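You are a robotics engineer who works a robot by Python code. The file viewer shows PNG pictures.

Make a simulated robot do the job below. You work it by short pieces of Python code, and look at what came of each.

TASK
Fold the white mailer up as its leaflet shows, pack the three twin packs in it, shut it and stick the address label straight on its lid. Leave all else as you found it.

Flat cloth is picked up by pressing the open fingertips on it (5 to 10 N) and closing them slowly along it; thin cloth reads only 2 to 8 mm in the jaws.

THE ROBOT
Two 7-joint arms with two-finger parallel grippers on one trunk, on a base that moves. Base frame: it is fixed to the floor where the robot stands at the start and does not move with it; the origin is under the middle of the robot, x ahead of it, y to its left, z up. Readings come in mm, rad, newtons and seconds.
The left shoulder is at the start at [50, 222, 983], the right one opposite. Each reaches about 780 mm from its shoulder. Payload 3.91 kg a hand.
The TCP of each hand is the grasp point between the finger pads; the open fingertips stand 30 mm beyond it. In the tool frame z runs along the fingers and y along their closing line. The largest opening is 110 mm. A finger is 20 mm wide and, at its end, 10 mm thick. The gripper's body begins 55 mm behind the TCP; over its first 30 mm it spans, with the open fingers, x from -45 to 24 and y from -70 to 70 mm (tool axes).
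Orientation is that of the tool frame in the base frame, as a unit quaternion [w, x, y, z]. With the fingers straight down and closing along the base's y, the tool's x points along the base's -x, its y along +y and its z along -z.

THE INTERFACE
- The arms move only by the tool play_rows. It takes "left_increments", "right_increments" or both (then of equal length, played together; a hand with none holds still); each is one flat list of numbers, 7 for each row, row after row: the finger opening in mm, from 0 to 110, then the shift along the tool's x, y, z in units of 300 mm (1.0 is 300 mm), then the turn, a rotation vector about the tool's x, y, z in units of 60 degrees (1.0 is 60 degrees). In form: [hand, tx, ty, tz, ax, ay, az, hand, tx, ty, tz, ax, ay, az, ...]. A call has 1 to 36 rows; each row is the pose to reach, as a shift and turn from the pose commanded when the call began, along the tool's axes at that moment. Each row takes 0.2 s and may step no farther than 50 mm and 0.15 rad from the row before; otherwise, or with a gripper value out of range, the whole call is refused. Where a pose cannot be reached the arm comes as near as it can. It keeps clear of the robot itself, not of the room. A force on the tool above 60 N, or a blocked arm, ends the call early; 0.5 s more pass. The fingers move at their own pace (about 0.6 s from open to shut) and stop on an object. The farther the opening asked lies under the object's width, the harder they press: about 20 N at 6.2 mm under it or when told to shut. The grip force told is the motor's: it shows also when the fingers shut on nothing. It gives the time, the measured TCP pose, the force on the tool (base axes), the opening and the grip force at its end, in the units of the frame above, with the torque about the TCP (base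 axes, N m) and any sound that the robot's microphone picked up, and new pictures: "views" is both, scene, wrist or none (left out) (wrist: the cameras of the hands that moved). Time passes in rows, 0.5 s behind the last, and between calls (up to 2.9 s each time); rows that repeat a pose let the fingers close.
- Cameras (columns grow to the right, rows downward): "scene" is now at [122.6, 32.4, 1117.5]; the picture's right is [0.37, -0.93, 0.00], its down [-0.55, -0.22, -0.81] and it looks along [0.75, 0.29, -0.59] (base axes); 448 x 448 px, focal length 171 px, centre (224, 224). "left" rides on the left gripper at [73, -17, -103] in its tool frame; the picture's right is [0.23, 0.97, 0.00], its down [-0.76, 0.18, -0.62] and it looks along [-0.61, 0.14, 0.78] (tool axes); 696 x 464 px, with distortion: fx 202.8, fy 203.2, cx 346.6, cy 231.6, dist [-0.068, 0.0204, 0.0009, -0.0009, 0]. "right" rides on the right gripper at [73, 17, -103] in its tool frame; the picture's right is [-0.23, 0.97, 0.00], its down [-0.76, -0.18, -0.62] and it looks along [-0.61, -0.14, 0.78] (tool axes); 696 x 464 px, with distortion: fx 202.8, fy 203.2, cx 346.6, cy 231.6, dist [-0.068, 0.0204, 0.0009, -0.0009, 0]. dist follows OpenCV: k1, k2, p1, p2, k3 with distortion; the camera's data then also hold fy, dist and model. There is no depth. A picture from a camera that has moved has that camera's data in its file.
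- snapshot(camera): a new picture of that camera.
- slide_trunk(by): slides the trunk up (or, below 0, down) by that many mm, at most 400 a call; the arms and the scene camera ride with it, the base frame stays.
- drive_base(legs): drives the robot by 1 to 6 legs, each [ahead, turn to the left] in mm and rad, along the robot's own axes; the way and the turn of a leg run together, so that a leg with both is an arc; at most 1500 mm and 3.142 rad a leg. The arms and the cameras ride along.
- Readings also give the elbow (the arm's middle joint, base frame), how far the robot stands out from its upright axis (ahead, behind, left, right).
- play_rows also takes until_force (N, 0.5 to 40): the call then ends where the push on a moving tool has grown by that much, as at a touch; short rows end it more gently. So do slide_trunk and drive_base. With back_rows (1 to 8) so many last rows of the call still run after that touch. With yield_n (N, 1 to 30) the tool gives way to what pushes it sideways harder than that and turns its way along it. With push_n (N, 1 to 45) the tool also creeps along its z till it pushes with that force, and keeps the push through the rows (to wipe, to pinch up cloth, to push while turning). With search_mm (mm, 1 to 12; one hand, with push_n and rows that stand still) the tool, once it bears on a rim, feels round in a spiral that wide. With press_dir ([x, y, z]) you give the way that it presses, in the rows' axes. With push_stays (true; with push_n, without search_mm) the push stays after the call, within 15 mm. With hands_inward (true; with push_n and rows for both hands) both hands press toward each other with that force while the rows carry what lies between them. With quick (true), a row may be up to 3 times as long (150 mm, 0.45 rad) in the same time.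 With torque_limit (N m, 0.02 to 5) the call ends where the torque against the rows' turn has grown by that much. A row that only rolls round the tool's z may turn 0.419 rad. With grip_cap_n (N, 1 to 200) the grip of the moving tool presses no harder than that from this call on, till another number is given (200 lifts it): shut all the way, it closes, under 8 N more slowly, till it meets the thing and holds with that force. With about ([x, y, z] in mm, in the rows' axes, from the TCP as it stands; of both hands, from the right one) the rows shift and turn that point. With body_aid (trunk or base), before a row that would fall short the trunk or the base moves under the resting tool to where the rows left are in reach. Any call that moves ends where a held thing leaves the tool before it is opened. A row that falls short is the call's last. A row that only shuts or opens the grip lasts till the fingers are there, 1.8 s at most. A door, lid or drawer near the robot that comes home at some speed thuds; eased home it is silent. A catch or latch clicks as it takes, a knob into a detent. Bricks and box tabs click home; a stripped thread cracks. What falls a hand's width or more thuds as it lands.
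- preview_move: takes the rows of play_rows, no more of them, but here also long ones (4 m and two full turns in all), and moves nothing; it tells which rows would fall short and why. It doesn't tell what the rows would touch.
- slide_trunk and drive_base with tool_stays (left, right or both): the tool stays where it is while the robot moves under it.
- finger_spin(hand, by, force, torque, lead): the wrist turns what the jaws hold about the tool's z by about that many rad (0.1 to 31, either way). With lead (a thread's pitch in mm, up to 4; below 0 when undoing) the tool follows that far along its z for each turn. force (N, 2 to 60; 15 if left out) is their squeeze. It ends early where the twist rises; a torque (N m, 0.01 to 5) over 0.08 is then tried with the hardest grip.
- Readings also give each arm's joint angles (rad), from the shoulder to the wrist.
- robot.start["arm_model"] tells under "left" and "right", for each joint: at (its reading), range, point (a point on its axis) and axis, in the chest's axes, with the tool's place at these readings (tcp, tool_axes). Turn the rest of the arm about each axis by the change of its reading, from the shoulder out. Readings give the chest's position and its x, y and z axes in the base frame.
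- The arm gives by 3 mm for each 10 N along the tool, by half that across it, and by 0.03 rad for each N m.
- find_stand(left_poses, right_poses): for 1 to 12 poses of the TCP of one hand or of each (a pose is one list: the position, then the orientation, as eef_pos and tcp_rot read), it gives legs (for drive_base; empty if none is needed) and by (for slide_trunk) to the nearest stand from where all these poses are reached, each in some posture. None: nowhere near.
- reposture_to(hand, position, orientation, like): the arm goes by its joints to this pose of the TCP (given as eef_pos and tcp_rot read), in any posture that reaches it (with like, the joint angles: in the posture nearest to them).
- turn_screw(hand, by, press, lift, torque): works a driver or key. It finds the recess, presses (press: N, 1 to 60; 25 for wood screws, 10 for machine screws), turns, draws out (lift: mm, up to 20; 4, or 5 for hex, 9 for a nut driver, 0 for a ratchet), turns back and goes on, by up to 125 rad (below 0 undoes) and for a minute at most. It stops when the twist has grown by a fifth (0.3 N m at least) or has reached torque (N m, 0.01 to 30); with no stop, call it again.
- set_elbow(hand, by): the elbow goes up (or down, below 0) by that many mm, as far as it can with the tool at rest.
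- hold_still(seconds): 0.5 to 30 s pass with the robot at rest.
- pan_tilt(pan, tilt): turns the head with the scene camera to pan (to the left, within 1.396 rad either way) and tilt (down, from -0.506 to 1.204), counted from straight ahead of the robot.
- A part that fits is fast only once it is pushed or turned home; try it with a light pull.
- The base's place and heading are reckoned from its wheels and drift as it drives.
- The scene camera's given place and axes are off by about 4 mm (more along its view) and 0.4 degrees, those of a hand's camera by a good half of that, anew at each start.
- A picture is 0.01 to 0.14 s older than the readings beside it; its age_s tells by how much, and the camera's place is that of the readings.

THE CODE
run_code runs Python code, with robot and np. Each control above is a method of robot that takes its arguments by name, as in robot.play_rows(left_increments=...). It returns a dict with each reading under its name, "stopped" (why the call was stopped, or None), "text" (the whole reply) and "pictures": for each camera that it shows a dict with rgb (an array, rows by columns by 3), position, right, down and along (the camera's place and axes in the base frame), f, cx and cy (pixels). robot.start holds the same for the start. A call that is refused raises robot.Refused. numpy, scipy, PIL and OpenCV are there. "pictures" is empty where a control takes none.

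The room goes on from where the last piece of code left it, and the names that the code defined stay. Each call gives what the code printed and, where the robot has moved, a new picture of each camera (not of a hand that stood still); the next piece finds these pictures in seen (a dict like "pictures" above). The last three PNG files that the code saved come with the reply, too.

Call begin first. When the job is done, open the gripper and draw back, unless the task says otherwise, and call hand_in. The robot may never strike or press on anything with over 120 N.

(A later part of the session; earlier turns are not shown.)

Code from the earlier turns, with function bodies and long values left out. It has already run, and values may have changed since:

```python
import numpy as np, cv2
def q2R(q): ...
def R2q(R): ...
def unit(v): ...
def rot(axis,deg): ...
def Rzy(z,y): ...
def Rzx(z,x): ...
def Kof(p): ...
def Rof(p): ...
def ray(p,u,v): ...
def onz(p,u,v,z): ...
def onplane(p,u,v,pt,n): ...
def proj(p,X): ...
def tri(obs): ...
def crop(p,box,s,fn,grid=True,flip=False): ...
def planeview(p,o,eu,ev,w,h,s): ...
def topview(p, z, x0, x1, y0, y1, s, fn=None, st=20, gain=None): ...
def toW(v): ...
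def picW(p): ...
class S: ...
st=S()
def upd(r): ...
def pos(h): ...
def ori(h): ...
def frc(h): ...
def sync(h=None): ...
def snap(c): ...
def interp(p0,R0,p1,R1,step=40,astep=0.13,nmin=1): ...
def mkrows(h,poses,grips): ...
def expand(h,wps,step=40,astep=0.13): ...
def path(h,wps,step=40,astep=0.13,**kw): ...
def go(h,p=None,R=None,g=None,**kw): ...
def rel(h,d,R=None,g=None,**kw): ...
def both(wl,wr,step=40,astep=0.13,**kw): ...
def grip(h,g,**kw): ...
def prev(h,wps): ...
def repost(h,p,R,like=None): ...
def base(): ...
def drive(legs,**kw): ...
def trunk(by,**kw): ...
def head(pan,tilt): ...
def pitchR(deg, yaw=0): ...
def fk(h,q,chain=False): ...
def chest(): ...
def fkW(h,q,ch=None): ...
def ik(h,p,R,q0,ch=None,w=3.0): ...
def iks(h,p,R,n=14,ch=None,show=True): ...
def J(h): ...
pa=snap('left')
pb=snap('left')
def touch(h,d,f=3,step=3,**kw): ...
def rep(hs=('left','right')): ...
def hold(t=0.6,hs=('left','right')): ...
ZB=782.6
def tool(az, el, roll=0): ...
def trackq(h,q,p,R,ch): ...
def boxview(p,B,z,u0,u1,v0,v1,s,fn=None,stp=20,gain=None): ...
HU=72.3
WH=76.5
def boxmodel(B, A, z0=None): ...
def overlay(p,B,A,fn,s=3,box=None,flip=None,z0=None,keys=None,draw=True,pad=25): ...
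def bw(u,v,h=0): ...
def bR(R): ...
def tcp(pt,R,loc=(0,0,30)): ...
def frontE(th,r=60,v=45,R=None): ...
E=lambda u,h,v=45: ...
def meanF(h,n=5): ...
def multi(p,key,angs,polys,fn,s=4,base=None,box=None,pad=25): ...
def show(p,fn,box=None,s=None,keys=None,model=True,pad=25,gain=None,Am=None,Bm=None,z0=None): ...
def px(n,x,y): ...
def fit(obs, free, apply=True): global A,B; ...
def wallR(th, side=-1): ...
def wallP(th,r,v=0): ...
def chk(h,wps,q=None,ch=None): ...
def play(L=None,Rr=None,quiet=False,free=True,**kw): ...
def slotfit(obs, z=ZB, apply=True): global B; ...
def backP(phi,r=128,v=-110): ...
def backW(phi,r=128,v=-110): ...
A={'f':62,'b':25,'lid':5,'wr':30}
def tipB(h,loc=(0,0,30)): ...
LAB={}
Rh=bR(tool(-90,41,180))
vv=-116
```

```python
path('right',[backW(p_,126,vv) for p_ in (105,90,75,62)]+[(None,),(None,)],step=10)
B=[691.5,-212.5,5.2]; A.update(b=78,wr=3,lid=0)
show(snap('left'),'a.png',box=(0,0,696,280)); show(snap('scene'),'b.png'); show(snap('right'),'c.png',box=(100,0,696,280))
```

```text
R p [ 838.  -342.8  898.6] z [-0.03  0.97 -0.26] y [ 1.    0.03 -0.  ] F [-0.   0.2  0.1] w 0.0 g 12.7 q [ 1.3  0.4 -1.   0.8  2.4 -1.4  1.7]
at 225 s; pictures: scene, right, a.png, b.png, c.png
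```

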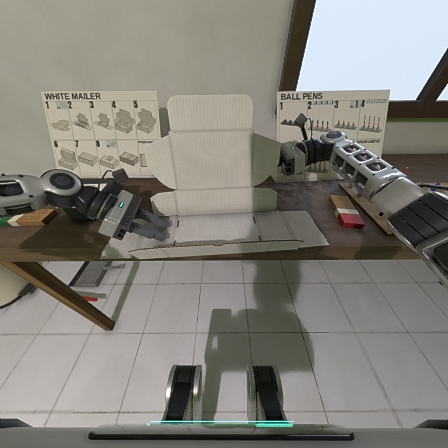

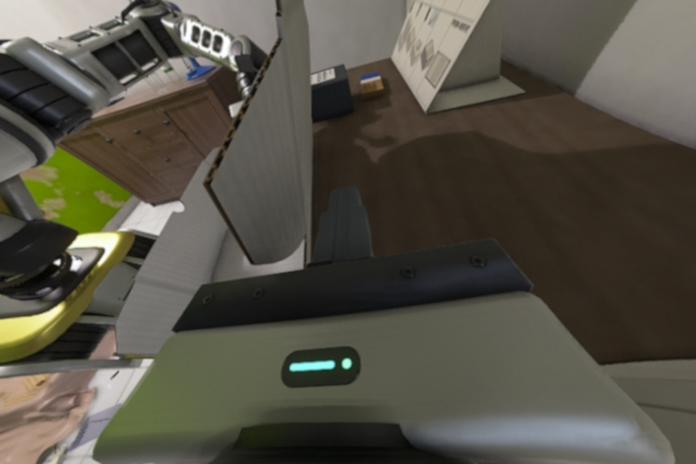

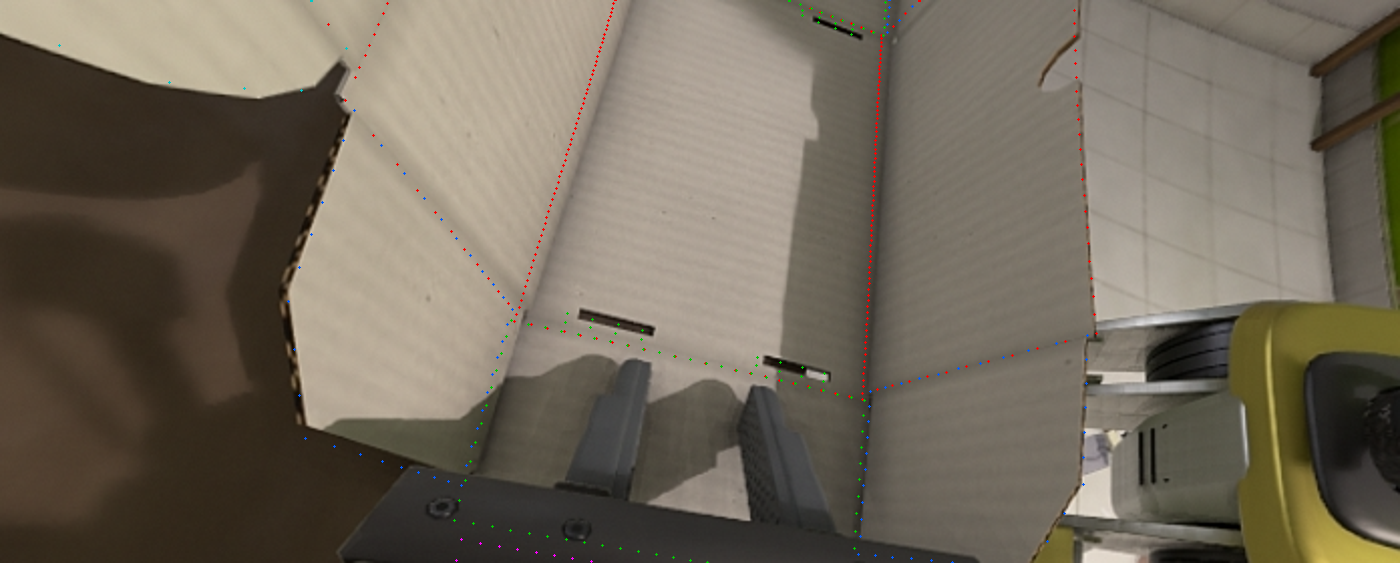

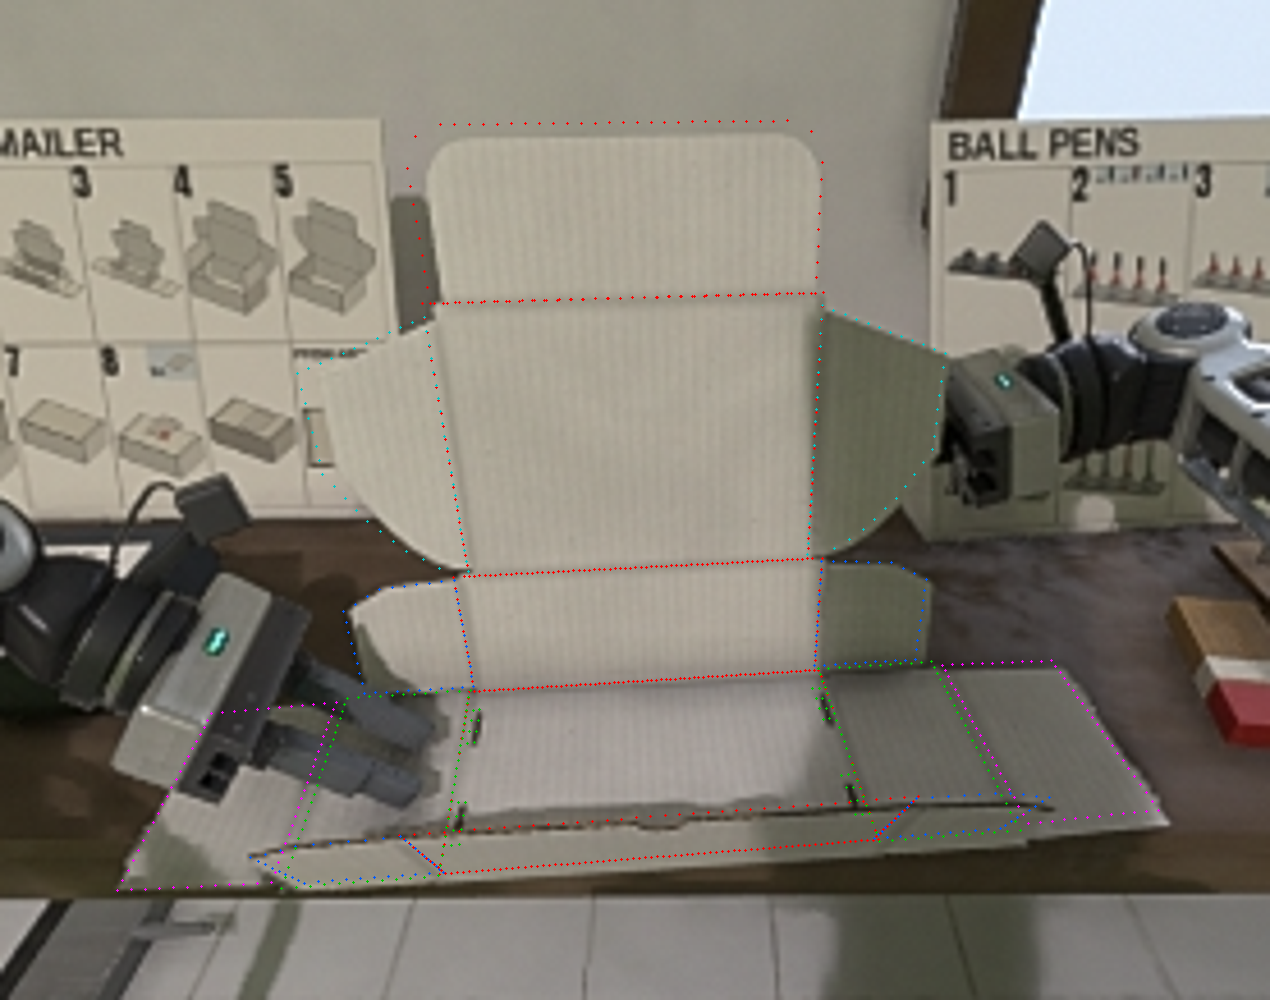

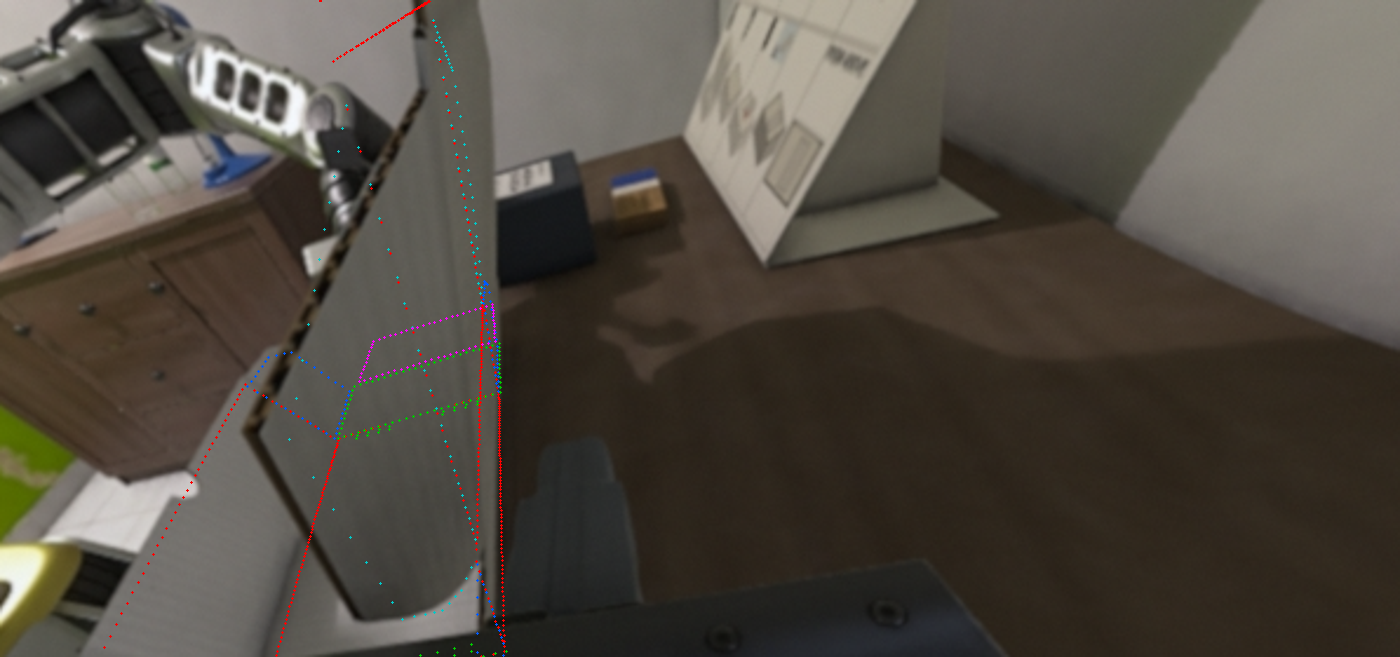

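```python
slotfit([(px('a',580,314),54,108),(px('a',654,331),24,108),(px('a',764,360),-24,108),(px('a',830,377),-54,108),(px('a',813,19),-24,-108),(px('a',861,37),-54,-108)],apply=False)
fit([(px('b',118,890),'il',1),(px('b',1058,668),'ir',2),(px('b',1169,824),'ir',1),(px('b',600,822),'f',(1,2)),(px('b',1055,808),'efr',2),(px('b',248,856),'efl',2),
 (px('c',422,65),'lid',1),(px('c',250,430),'wr',5),(px('c',358,618),'wr',4),(px('b',944,353),'wr',5),(px('b',930,584),'ebr',2),(px('b',351,606),'ebl',2),(px('b',620,135),'t',(3,4)),(px('a',300,425),'ebl',2),(px('a',285,292),'ebl',3),(px('b',325,365),'wl',5)],['x','y','a','f','b','lid','wr','wl'])
```

```text
B [ 686.8 -212.3] 4.36 res [[-1.9, -2.0], [-1.1, -2.2], [0.8, -1.3], [1.3, -1.3], [-0.1, 3.5], [1.0, 3.4]]
{'x': 687.9, 'y': -213.5, 'a': 4.2, 'f': 65.7, 'b': 73.4, 'lid': -1.5, 'wr': 17.5, 'wl': -11.7} res [ 0.2  0.4 -1.  -0.   1.6  1.3 -0.5  0.9  0.8 -0.1 -0.3 -0.6 -1.4 -0.4 -1.4  0.6 -0.5 -2.  -0.9 -0.2  0.7  1.1 -1.8 -0.6  1.  -0.3  1.6 -0.2 -0.6 -3.4]
at 225 s; pictures: none, as the robot has not moved
```

```python
def lidframe(b,lid):
    Rb=rot([0,0,1],B[2]); X,Y,Z=Rb.T; o=np.array([B[0],B[1],ZB-1.6])
    a=np.radians(b); c=o+X*HU+WH*(X*np.cos(a)+Z*np.sin(a)); a=np.radians(b+lid)
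    return c,X*np.cos(a)+Z*np.sin(a),Z*np.cos(a)-X*np.sin(a),Y
def wingpose(b,lid,w,sv=-1,s=85,t=25,eps=20,camup=True):
    c,d,n,Y=lidframe(b,lid); w=np.radians(w); e=Y*sv*np.cos(w)+n*np.sin(w); ep=np.radians(eps)
    z=-(e*np.cos(ep)+d*np.sin(ep)); R=Rzx(z,d if camup else -d)
    return (tcp(c+Y*sv*102+d*s+e*t,R),R)
# holder further out, so its camera clears the left wing
rel('left',[0,0,16],step=5); Rh=bR(tool(-90,38,180))
path('left',[(tcp(bw(-5,162,8),Rh,(-10,0,30)),Rh),(tcp(bw(-5,162,-10),Rh,(-10,0,30)),Rh),(None,)],step=5,free=False)
w0=wingpose(73.4,-1.5,17.5,t=95)
chk('right',[(st.cmd['right'][0]+[0,-70,0],),w0,wingpose(73.4,-1.5,17.5),wingpose(100,0,17.5),wingpose(100,0,-30),wingpose(128,0,0)])
path('right',[(st.cmd['right'][0]+[0,-75,0],),w0+(26,)],step=20)
show(snap('right'),'c.png',box=(100,0,696,280))
```

```text
L p [674.1 -56.  816.1] z [ 0.07 -0.75 -0.66] y [-0.99 -0.1   0.  ] F [-0.2  0.4  0.4] w 36.5 g 0.1 q [ 1.9  1.1 -2.1  1.9  2.4 -0.8  2. ]
L p [670.9 -33.8 809.4] z [ 0.06 -0.8  -0.6 ] y [-1.   -0.08 -0.01] F [ 0.7 -0.6 21.6] w 36.5 g 0.0 q [ 1.7  1.2 -2.   1.8  2.5 -0.9  1.8]
   [ 838. -413.  900.] [ 1.2  0.4 -0.5  0.6  2.  -1.7  1.7] err 0.0 m 0.28 elb [ 559. -561.  913.] wr [ 843. -596.  949.]
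   [ 792. -426.  956.] [ 1.2  0.7 -0.8  1.2  2.1 -1.5  2.4] err 0.0 m 0.43 elb [ 511. -645.  926.] wr [ 774. -598. 1035.]
   [ 807. -358.  950.] [ 1.3  0.6 -0.8  1.2  2.1 -1.3  2.5] err 0.0 m 0.51 elb [ 534. -613.  922.] wr [ 789. -530. 1028.]
   [ 726. -364.  947.] [ 0.9  0.9 -0.6  1.8  2.  -1.   2.3] err 0.0 m 0.6 elb [ 456. -671.  867.] wr [ 674. -538. 1002.]
   [ 767. -356.  955.] [ 1.5  0.3 -0.9  0.6  2.2 -2.   1.5] err 0.0 m 0.01 elb [ 576. -539.  969.] wr [ 855. -505. 1034.]
   [ 666. -371.  916.] [ 0.6  0.8 -0.2  1.9  1.9 -1.2  1.7] err 0.0 m 0.34 elb [ 422. -654.  808.] wr [ 639. -552.  968.]
R p [ 793.7 -425.4  958.1] z [ 0.1   0.9  -0.41] y [ 0.92 -0.24 -0.3 ] F [0.2 0.3 0.6] w 25.9 g 0.1 q [ 1.4  0.8 -1.1  1.2  2.4 -1.3  2.3]
at 231 s; pictures: scene, right, left, c.png
```

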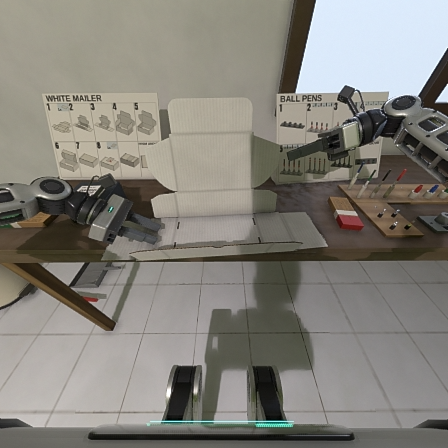

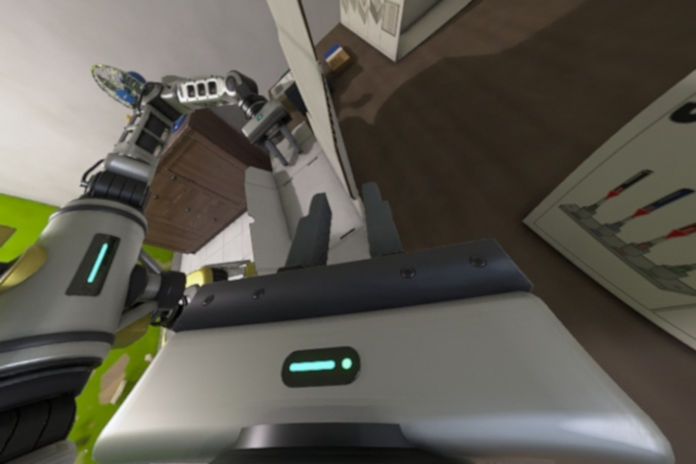

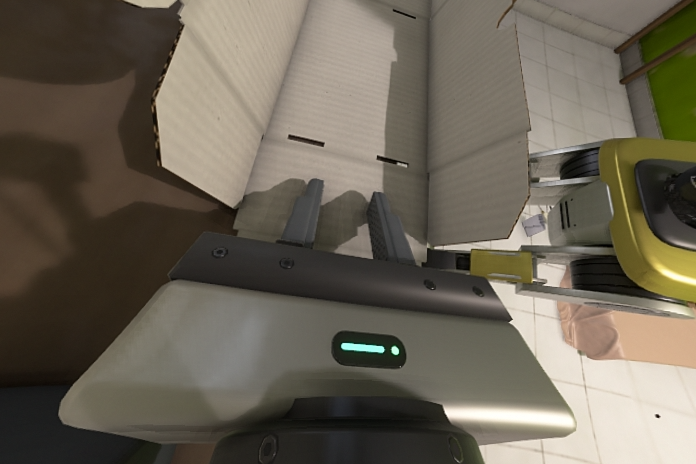

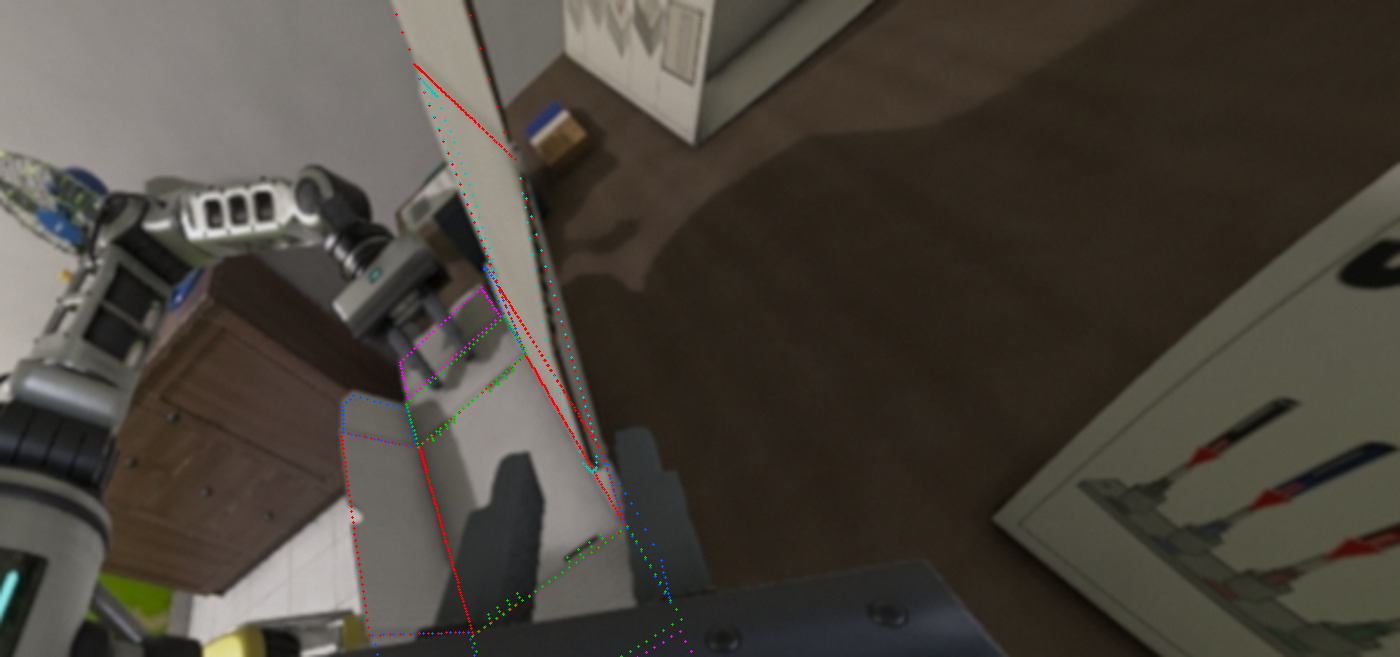

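```python
path('right',[wingpose(73.4,-1.5,17.5)],step=10)
grip('right',6)
path('right',[wingpose(b_,0,12) for b_ in (80,90,100,110)]+[(None,)],step=8,free=False)
path('right',[wingpose(110,1,w_) for w_ in (0,-12,-22)]+[(None,),(None,)],step=6,astep=0.06,free=False)
A.update(b=110,lid=1,wr=-20)
show(snap('scene'),'a.png')
path('right',[wingpose(112,2,-8),wingpose(118,3,-4),wingpose(126,4,-2),(None,),(None,)],step=6,astep=0.06,free=False)
A.update(b=126,lid=4,wr=0)
show(snap('scene'),'b.png'); show(snap('left'),'c.png',box=(0,0,696,280)); rep('left')
```

```text
R p [ 809.8 -355.7  948.7] z [ 0.09  0.9  -0.41] y [ 0.93 -0.23 -0.3 ] F [-0.4  0.5  0.7] w 25.9 g 0.0 q [ 1.4  0.7 -1.1  1.2  2.3 -1.2  2.4]
R p [ 809.8 -356.2  948.4] z [ 0.1   0.91 -0.41] y [ 0.93 -0.24 -0.3 ] F [ 0.1 -0.1 -0.3] w 6.2 g 0.0 q [ 1.4  0.7 -1.1  1.2  2.3 -1.2  2.4]
R p [ 702.4 -366.8  939.5] z [ 0.24  0.94 -0.26] y [ 0.93 -0.14  0.33] F [ 0.6 -1.1  0.3] w 6.4 g 0.5 q [ 1.   1.1 -0.9  1.9  2.3 -0.8  1.9]
R p [ 729.3 -363.8  948.6] z [-0.27  0.86 -0.44] y [0.84 0.43 0.33] F [ 1.1 -1.5  1. ] w 6.9 g 1.7 q [ 1.3  0.7 -1.   1.3  2.3 -1.6  1.6]
R p [ 667.9 -370.4  919.1] z [ 0.12  0.95 -0.28] y [0.76 0.09 0.64] F [ 0.4 -0.8  0.7] w 6.7 g 0.9 q [ 0.9  1.1 -0.8  1.9  2.3 -0.9  1.4]
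L p [670.8 -33.5 809.5] z [ 0.06 -0.8  -0.6 ] y [-1.   -0.07 -0.  ] F [ 0.1  0.6 20.3] w 36.5 g 0.0 q [ 1.7  1.2 -2.   1.8  2.5 -0.9  1.8]
at 244 s; pictures: scene, right, a.png, b.png, c.png
```

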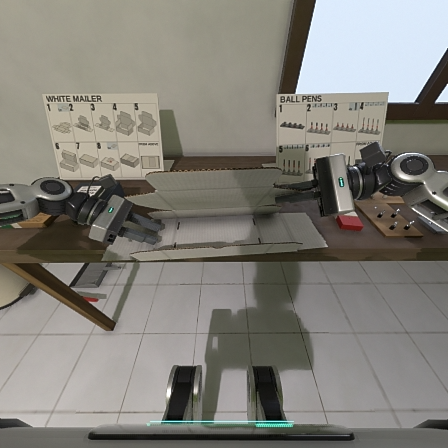

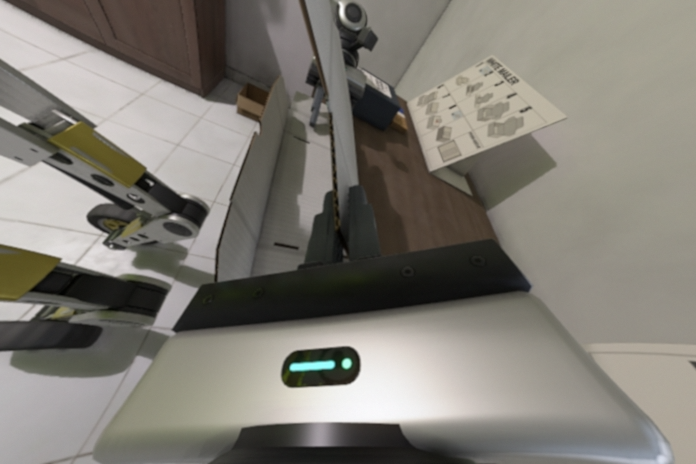

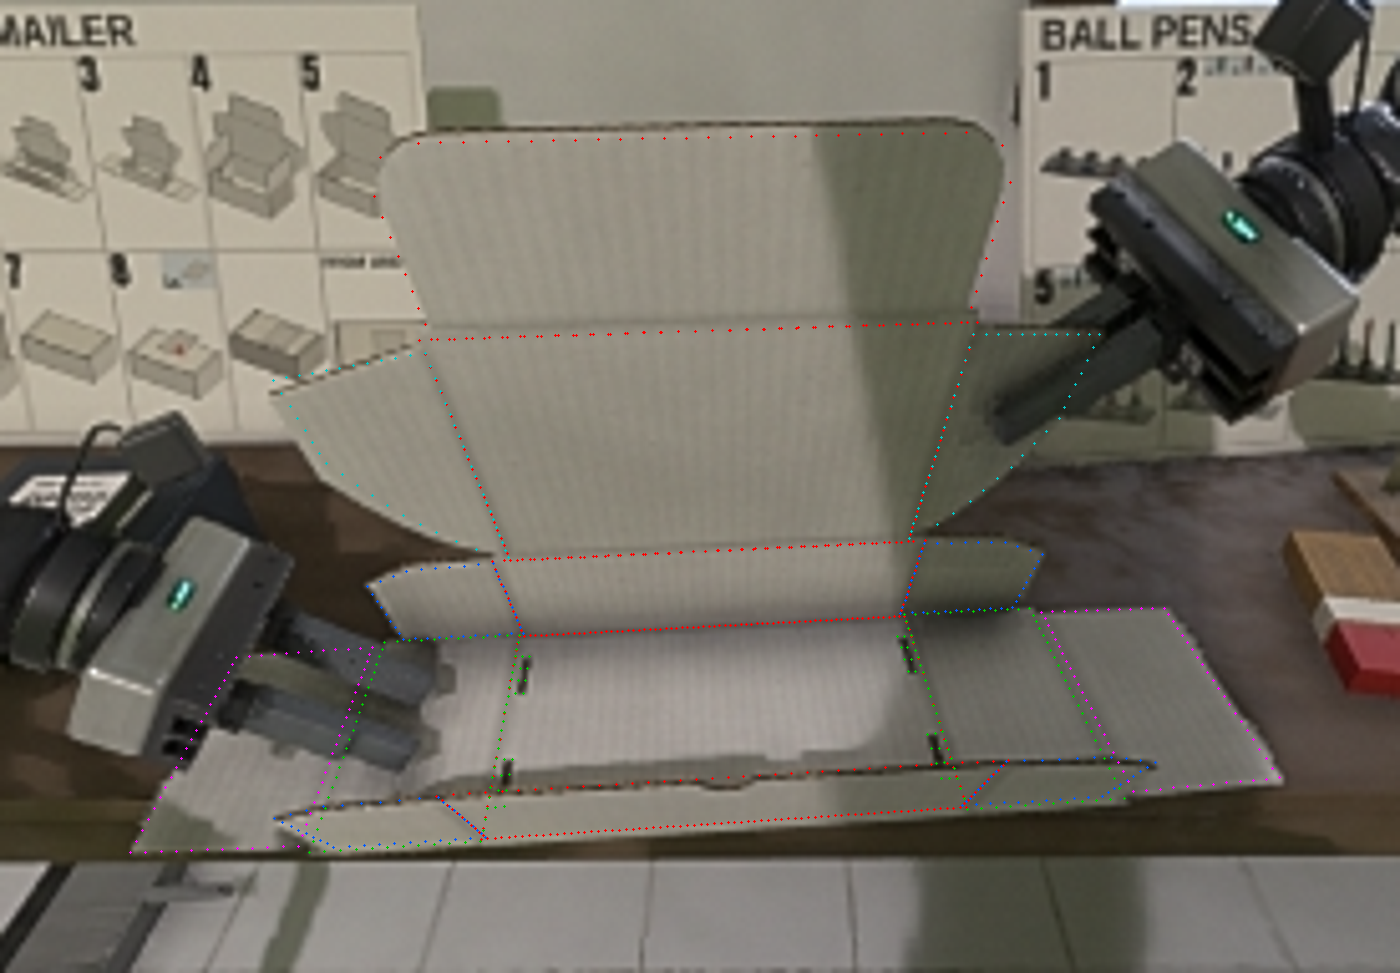

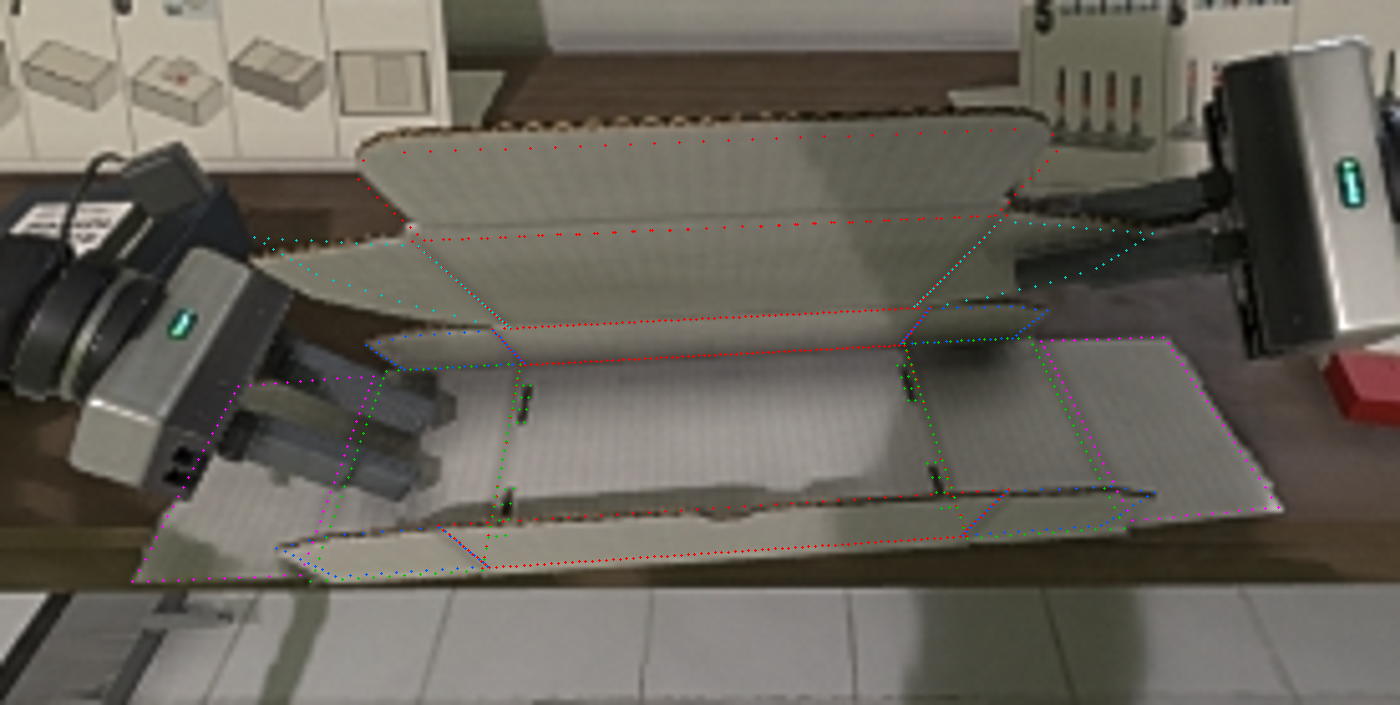

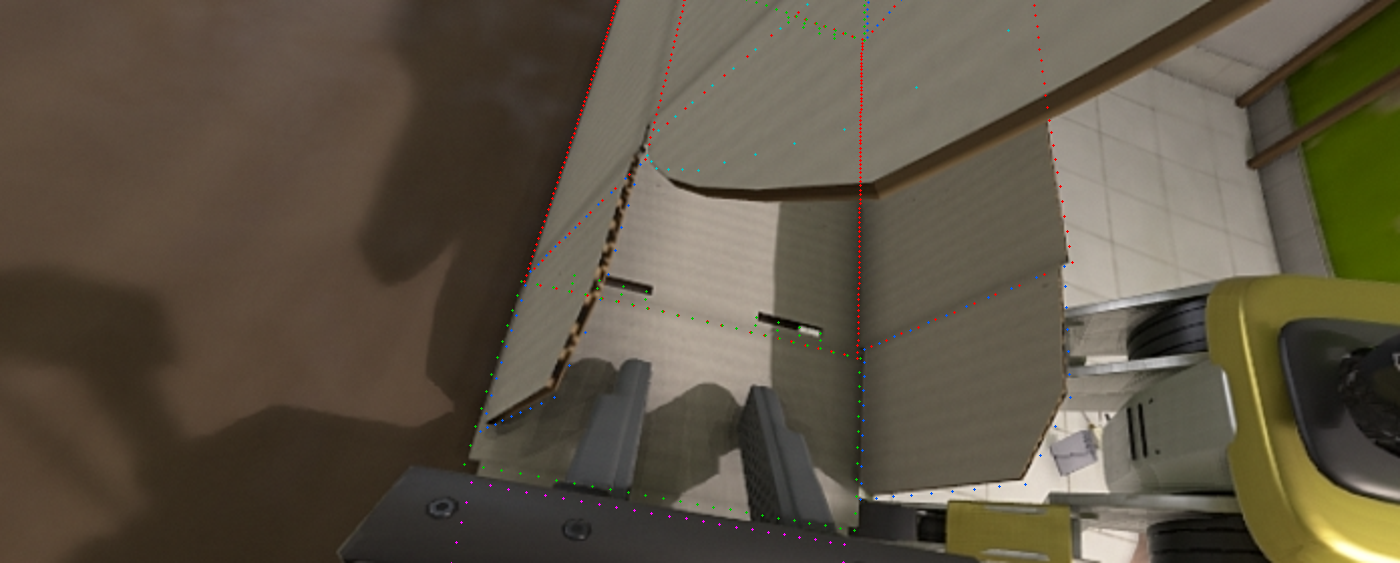

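```python
path('right',[wingpose(b_,1,-2) for b_ in (115,100,88)]+[(None,None,44),(None,),(None,)],step=10)
A.update(b=86,lid=0,wr=0,wl=0)
show(snap('scene'),'b.png'); show(snap('left'),'a.png',box=(0,0,696,280)); show(snap('right'),'c.png',box=(100,0,696,280))
```

```text
R p [ 777.  -363.5  952. ] z [-0.11  0.93 -0.34] y [ 0.99  0.11 -0.01] F [-0.2 -0.  -0.3] w 43.9 g 0.0 q [ 1.3  0.7 -1.   1.1  2.4 -1.5  2. ]
at 247 s; pictures: scene, right, b.png, a.png, c.png
```

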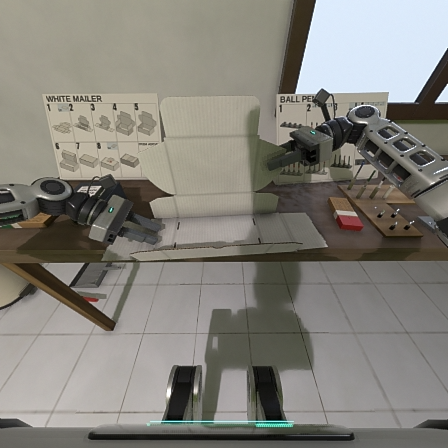

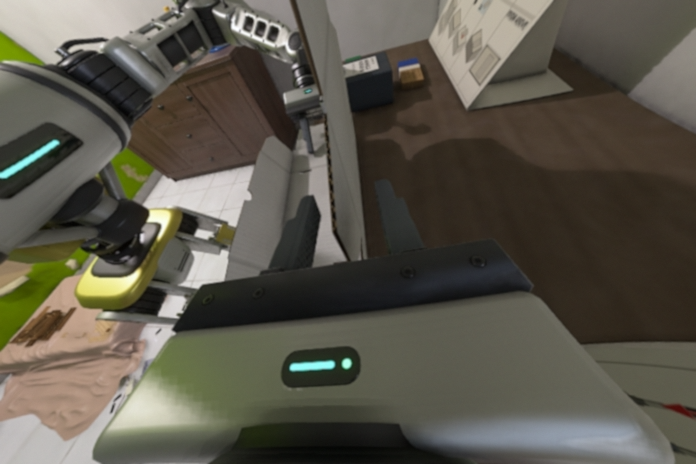

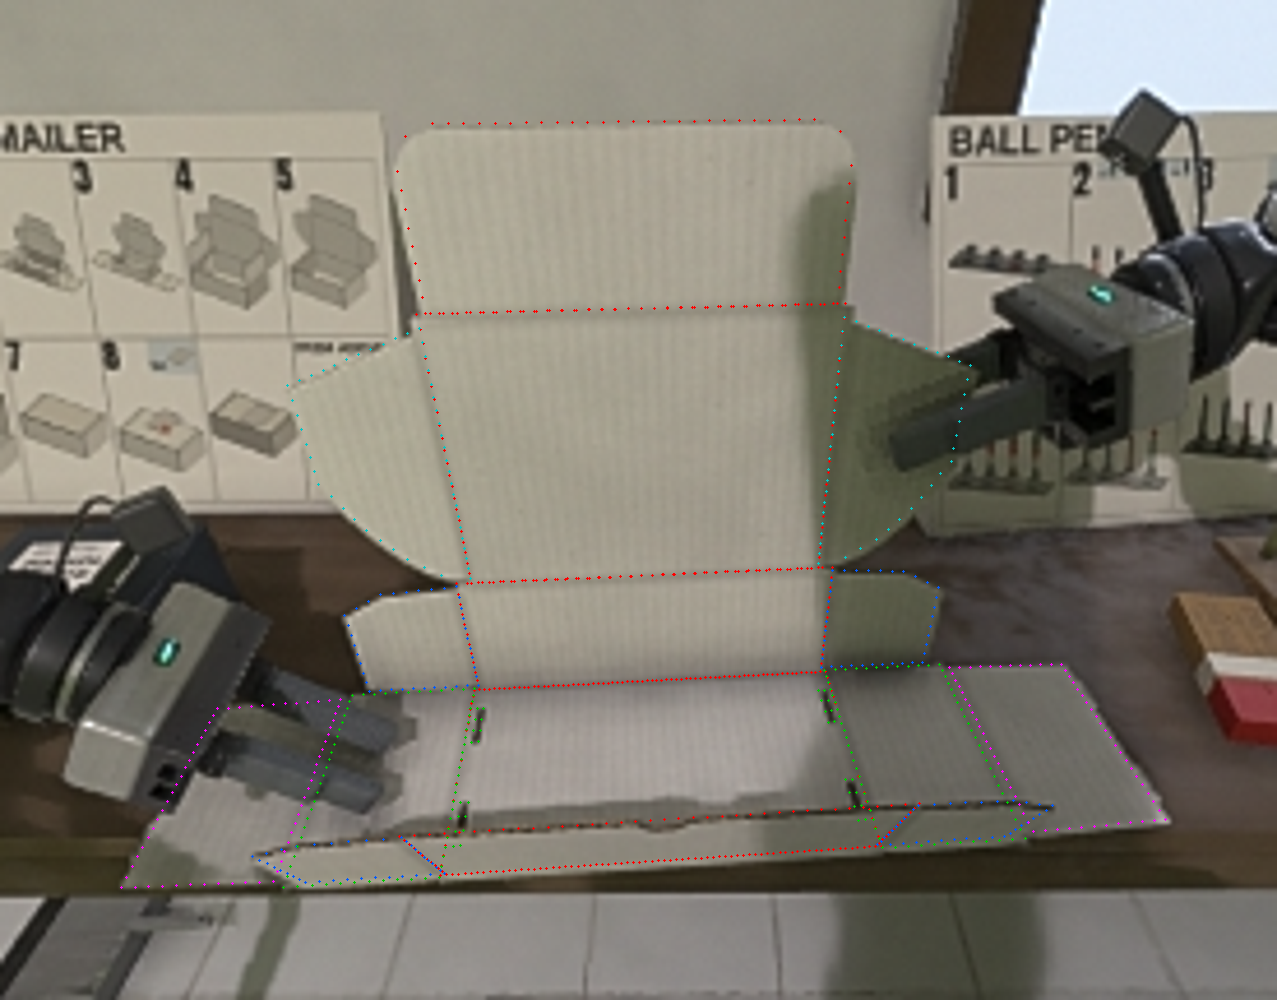

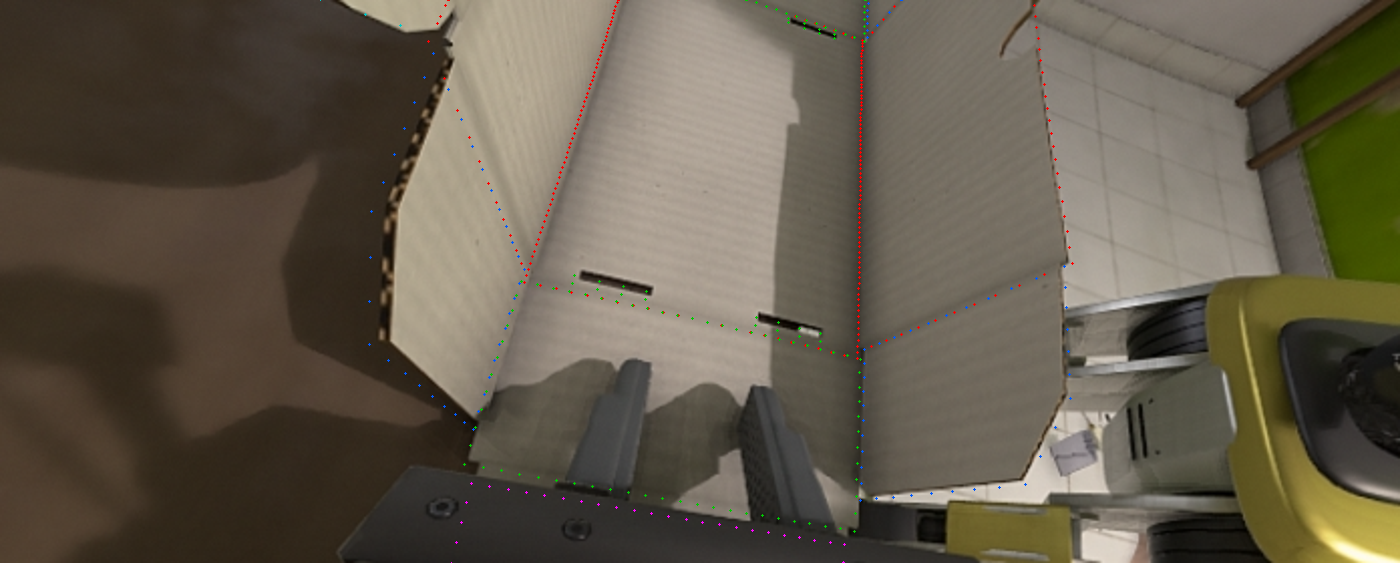

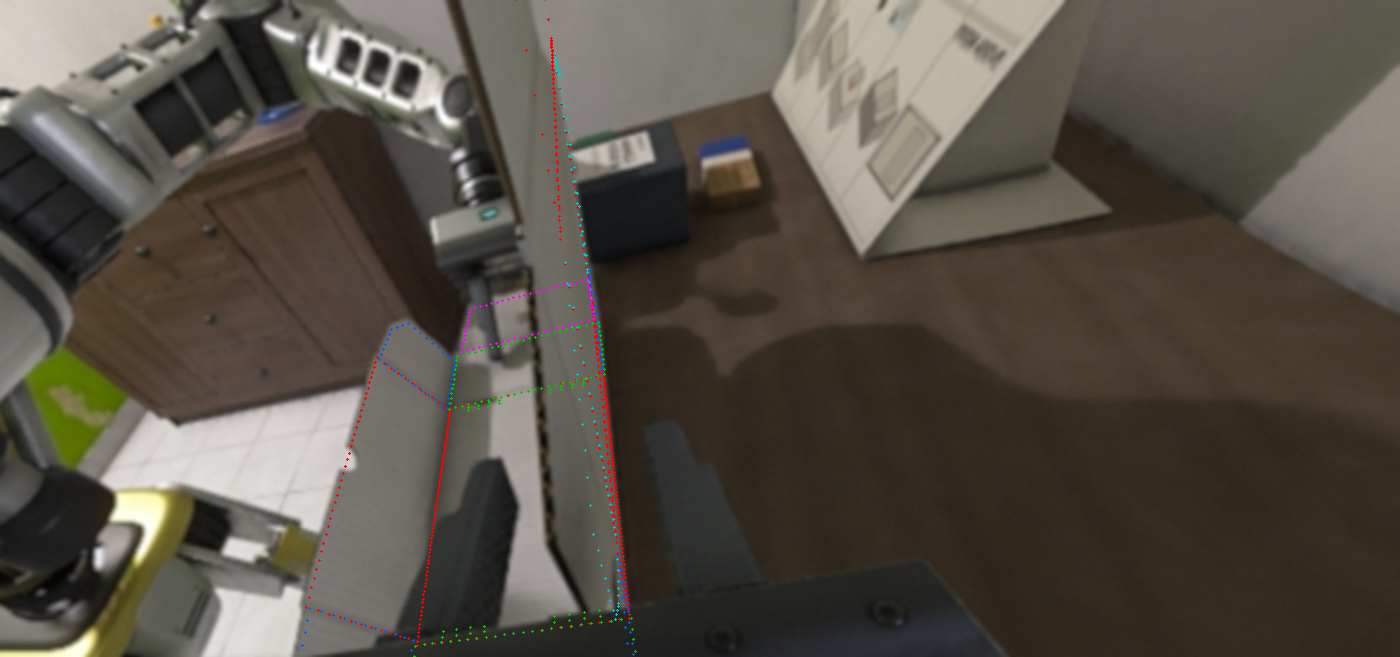

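```python
fit([(px('b',121,887),'il',1),(px('b',1065,665),'ir',2),(px('b',1170,822),'ir',1),(px('b',600,824),'f',(1,2)),(px('b',1055,806),'efr',2),(px('b',251,856),'efl',2),
 (px('c',521,240),'lid',1),(px('c',552,545),'wr',5),(px('b',977,370),'wr',5),(px('b',940,590),'ebr',2),(px('b',344,616),'ebl',2),(px('b',620,126),'t',(3,4)),(px('a',385,340),'ebl',2),(px('a',394,205),'ebl',3),(px('b',291,386),'wl',5),(px('c',470,80),'t',(0,1))],['x','y','a','f','b','lid','wr','wl'])
```

```text
{'x': 687.0, 'y': -214.2, 'a': 4.1, 'f': 66.4, 'b': 88.1, 'lid': 0.4, 'wr': 0.0, 'wl': -6.7} res [-0.3 -0.6  0.9 -0.5  0.7  0.1  0.2  0.1 -0.3 -0.9 -0.2  0.1 -2.1 -0.4  0.4 -0.7 -0.5 -1.2 -0.6 -0.6 -1.1  0.6  0.4 -0.7  0.8 -1.4  0.3  0.3  0.5]
at 247 s; pictures: none, as the robot has not moved
```

```python
path('right',[(None,None,6),(None,),(None,)])
path('right',[wingpose(97,0,-5),wingpose(106,0,-15),wingpose(108,0,-30),(None,)],step=8,astep=0.07,free=False)
path('right',[wingpose(104,0,-10),wingpose(89,0,-6),(None,None,44),(None,),(None,)],step=8,astep=0.07)
path('right',[wingpose(89,0,-6,t=110)],step=20)
def earframe(k,th):
    Rb=rot([0,0,1],B[2]); X,Y,Z=Rb.T; o=np.array([B[0],B[1],ZB-1.6]); su=-1 if k=='f' else 1
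    a=np.radians(th); return o+X*su*HU, X*su*np.cos(a)+Z*np.sin(a), Z*np.cos(a)-X*su*np.sin(a), Y
def earpose(k,sv,th,w,r=35,t=25,eps=35,cam=1):
    # tip at r up the wall, t out along the ear; hand leans eps from the ear's direction toward the wall's top; cam=1: camera on the upper/hinge side
    c,d,n,Y=earframe(k,th); w=np.radians(w); e=Y*sv*np.cos(w)+n*np.sin(w); ep=np.radians(eps)
    z=-(e*np.cos(ep)+d*np.sin(ep)); x=cam*(d*np.cos(ep)-e*np.sin(ep)); R=Rzx(z,x)
    return (tcp(c+Y*sv*111+d*r+e*t,R),R)
chk('right',[earpose('f',-1,66,0,r=80,t=90),earpose('f',-1,66,0),earpose('f',-1,126,0),earpose('f',-1,88,0),earpose('f',-1,88,0,t=45,eps=90),earpose('f',-1,88,60,t=45,eps=90),earpose('f',-1,88,125,t=45,eps=90)])
p_,R_=earpose('f',-1,66.4,0,r=35+45,t=25+65)
path('right',[(st.cmd['right'][0]+[-110,-10,0],),(p_,R_,26)],step=25)
show(snap('scene'),'b.png'); show(snap('right'),'c.png',box=(100,0,696,280))
```

```text
R p [ 777.1 -364.   951.6] z [-0.1   0.93 -0.34] y [ 0.99  0.11 -0.01] F [ 0.5 -0.1  0. ] w 6.1 g 0.0 q [ 1.3  0.7 -1.   1.1  2.4 -1.5  2. ]
R p [ 743.7 -358.4  954.3] z [-0.4   0.79 -0.47] y [0.79 0.56 0.27] F [ 1.8 -1.8  0.4] w 7.2 g 2.8 q [ 1.4  0.5 -1.   1.   2.3 -1.8  1.5]
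R p [ 779.1 -362.4  952.9] z [-0.17  0.92 -0.34] y [ 0.98  0.18 -0.02] F [1.  0.5 0.2] w 44.1 g 0.0 q [ 1.4  0.6 -1.   1.   2.4 -1.5  1.9]
R p [ 793.4 -448.1  955.4] z [-0.17  0.92 -0.34] y [ 0.98  0.18 -0.02] F [-0.9 -0.1 -0.2] w 44.1 g 0.0 q [ 1.4  0.6 -1.   0.7  2.4 -1.8  1.8]
   [ 592. -447.  870.] [ 0.1  1.1  0.1  2.2  2.  -1.2  1.8] err 0.0 m 0.34 elb [ 318. -724.  862.] wr [ 558. -606.  969.]
   [ 605. -381.  829.] [ 0.3  1.1 -0.3  2.2  1.8 -1.   1.9] err 0.0 m 0.3 elb [ 355. -714.  852.] wr [ 572. -539.  928.]
   [ 657. -377.  823.] [ 1.1  0.9 -1.1  1.5  2.3 -1.5  2.4] err 0.0 m 0.45 elb [ 479. -667.  893.] wr [ 732. -528.  911.]
   [ 625. -380.  833.] [ 0.8  1.1 -0.8  2.   2.1 -1.2  2.1] err 0.0 m 0.52 elb [ 408. -709.  885.] wr [ 632. -535.  942.]
   [ 624. -375.  846.] [ 1.9  0.8 -1.8  2.   1.8 -1.5  2.8] err 0.0 m 0.25 elb [ 509. -642. 1057.] wr [ 617. -376. 1036.]
   [ 661. -350.  847.] [ 1.8  0.6 -1.7  1.9  1.7 -1.5  1.7] err 0.0 m 0.48 elb [ 535. -613. 1041.] wr [ 654. -350. 1037.]
   [ 655. -302.  847.] [ 1.8  0.5 -1.7  1.8  1.8 -1.5  0.6] err 0.0 m 0.48 elb [ 555. -576. 1046.] wr [ 649. -302. 1037.]
R p [ 593.4 -443.9  869.4] z [ 0.17  0.83 -0.52] y [0.91 0.06 0.4 ] F [-0.8 -0.2 -0.3] w 26.0 g 0.0 q [ 0.8  1.6 -0.9  2.2  2.4 -0.9  1.5]
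at 258 s; pictures: scene, right, b.png, c.png
```

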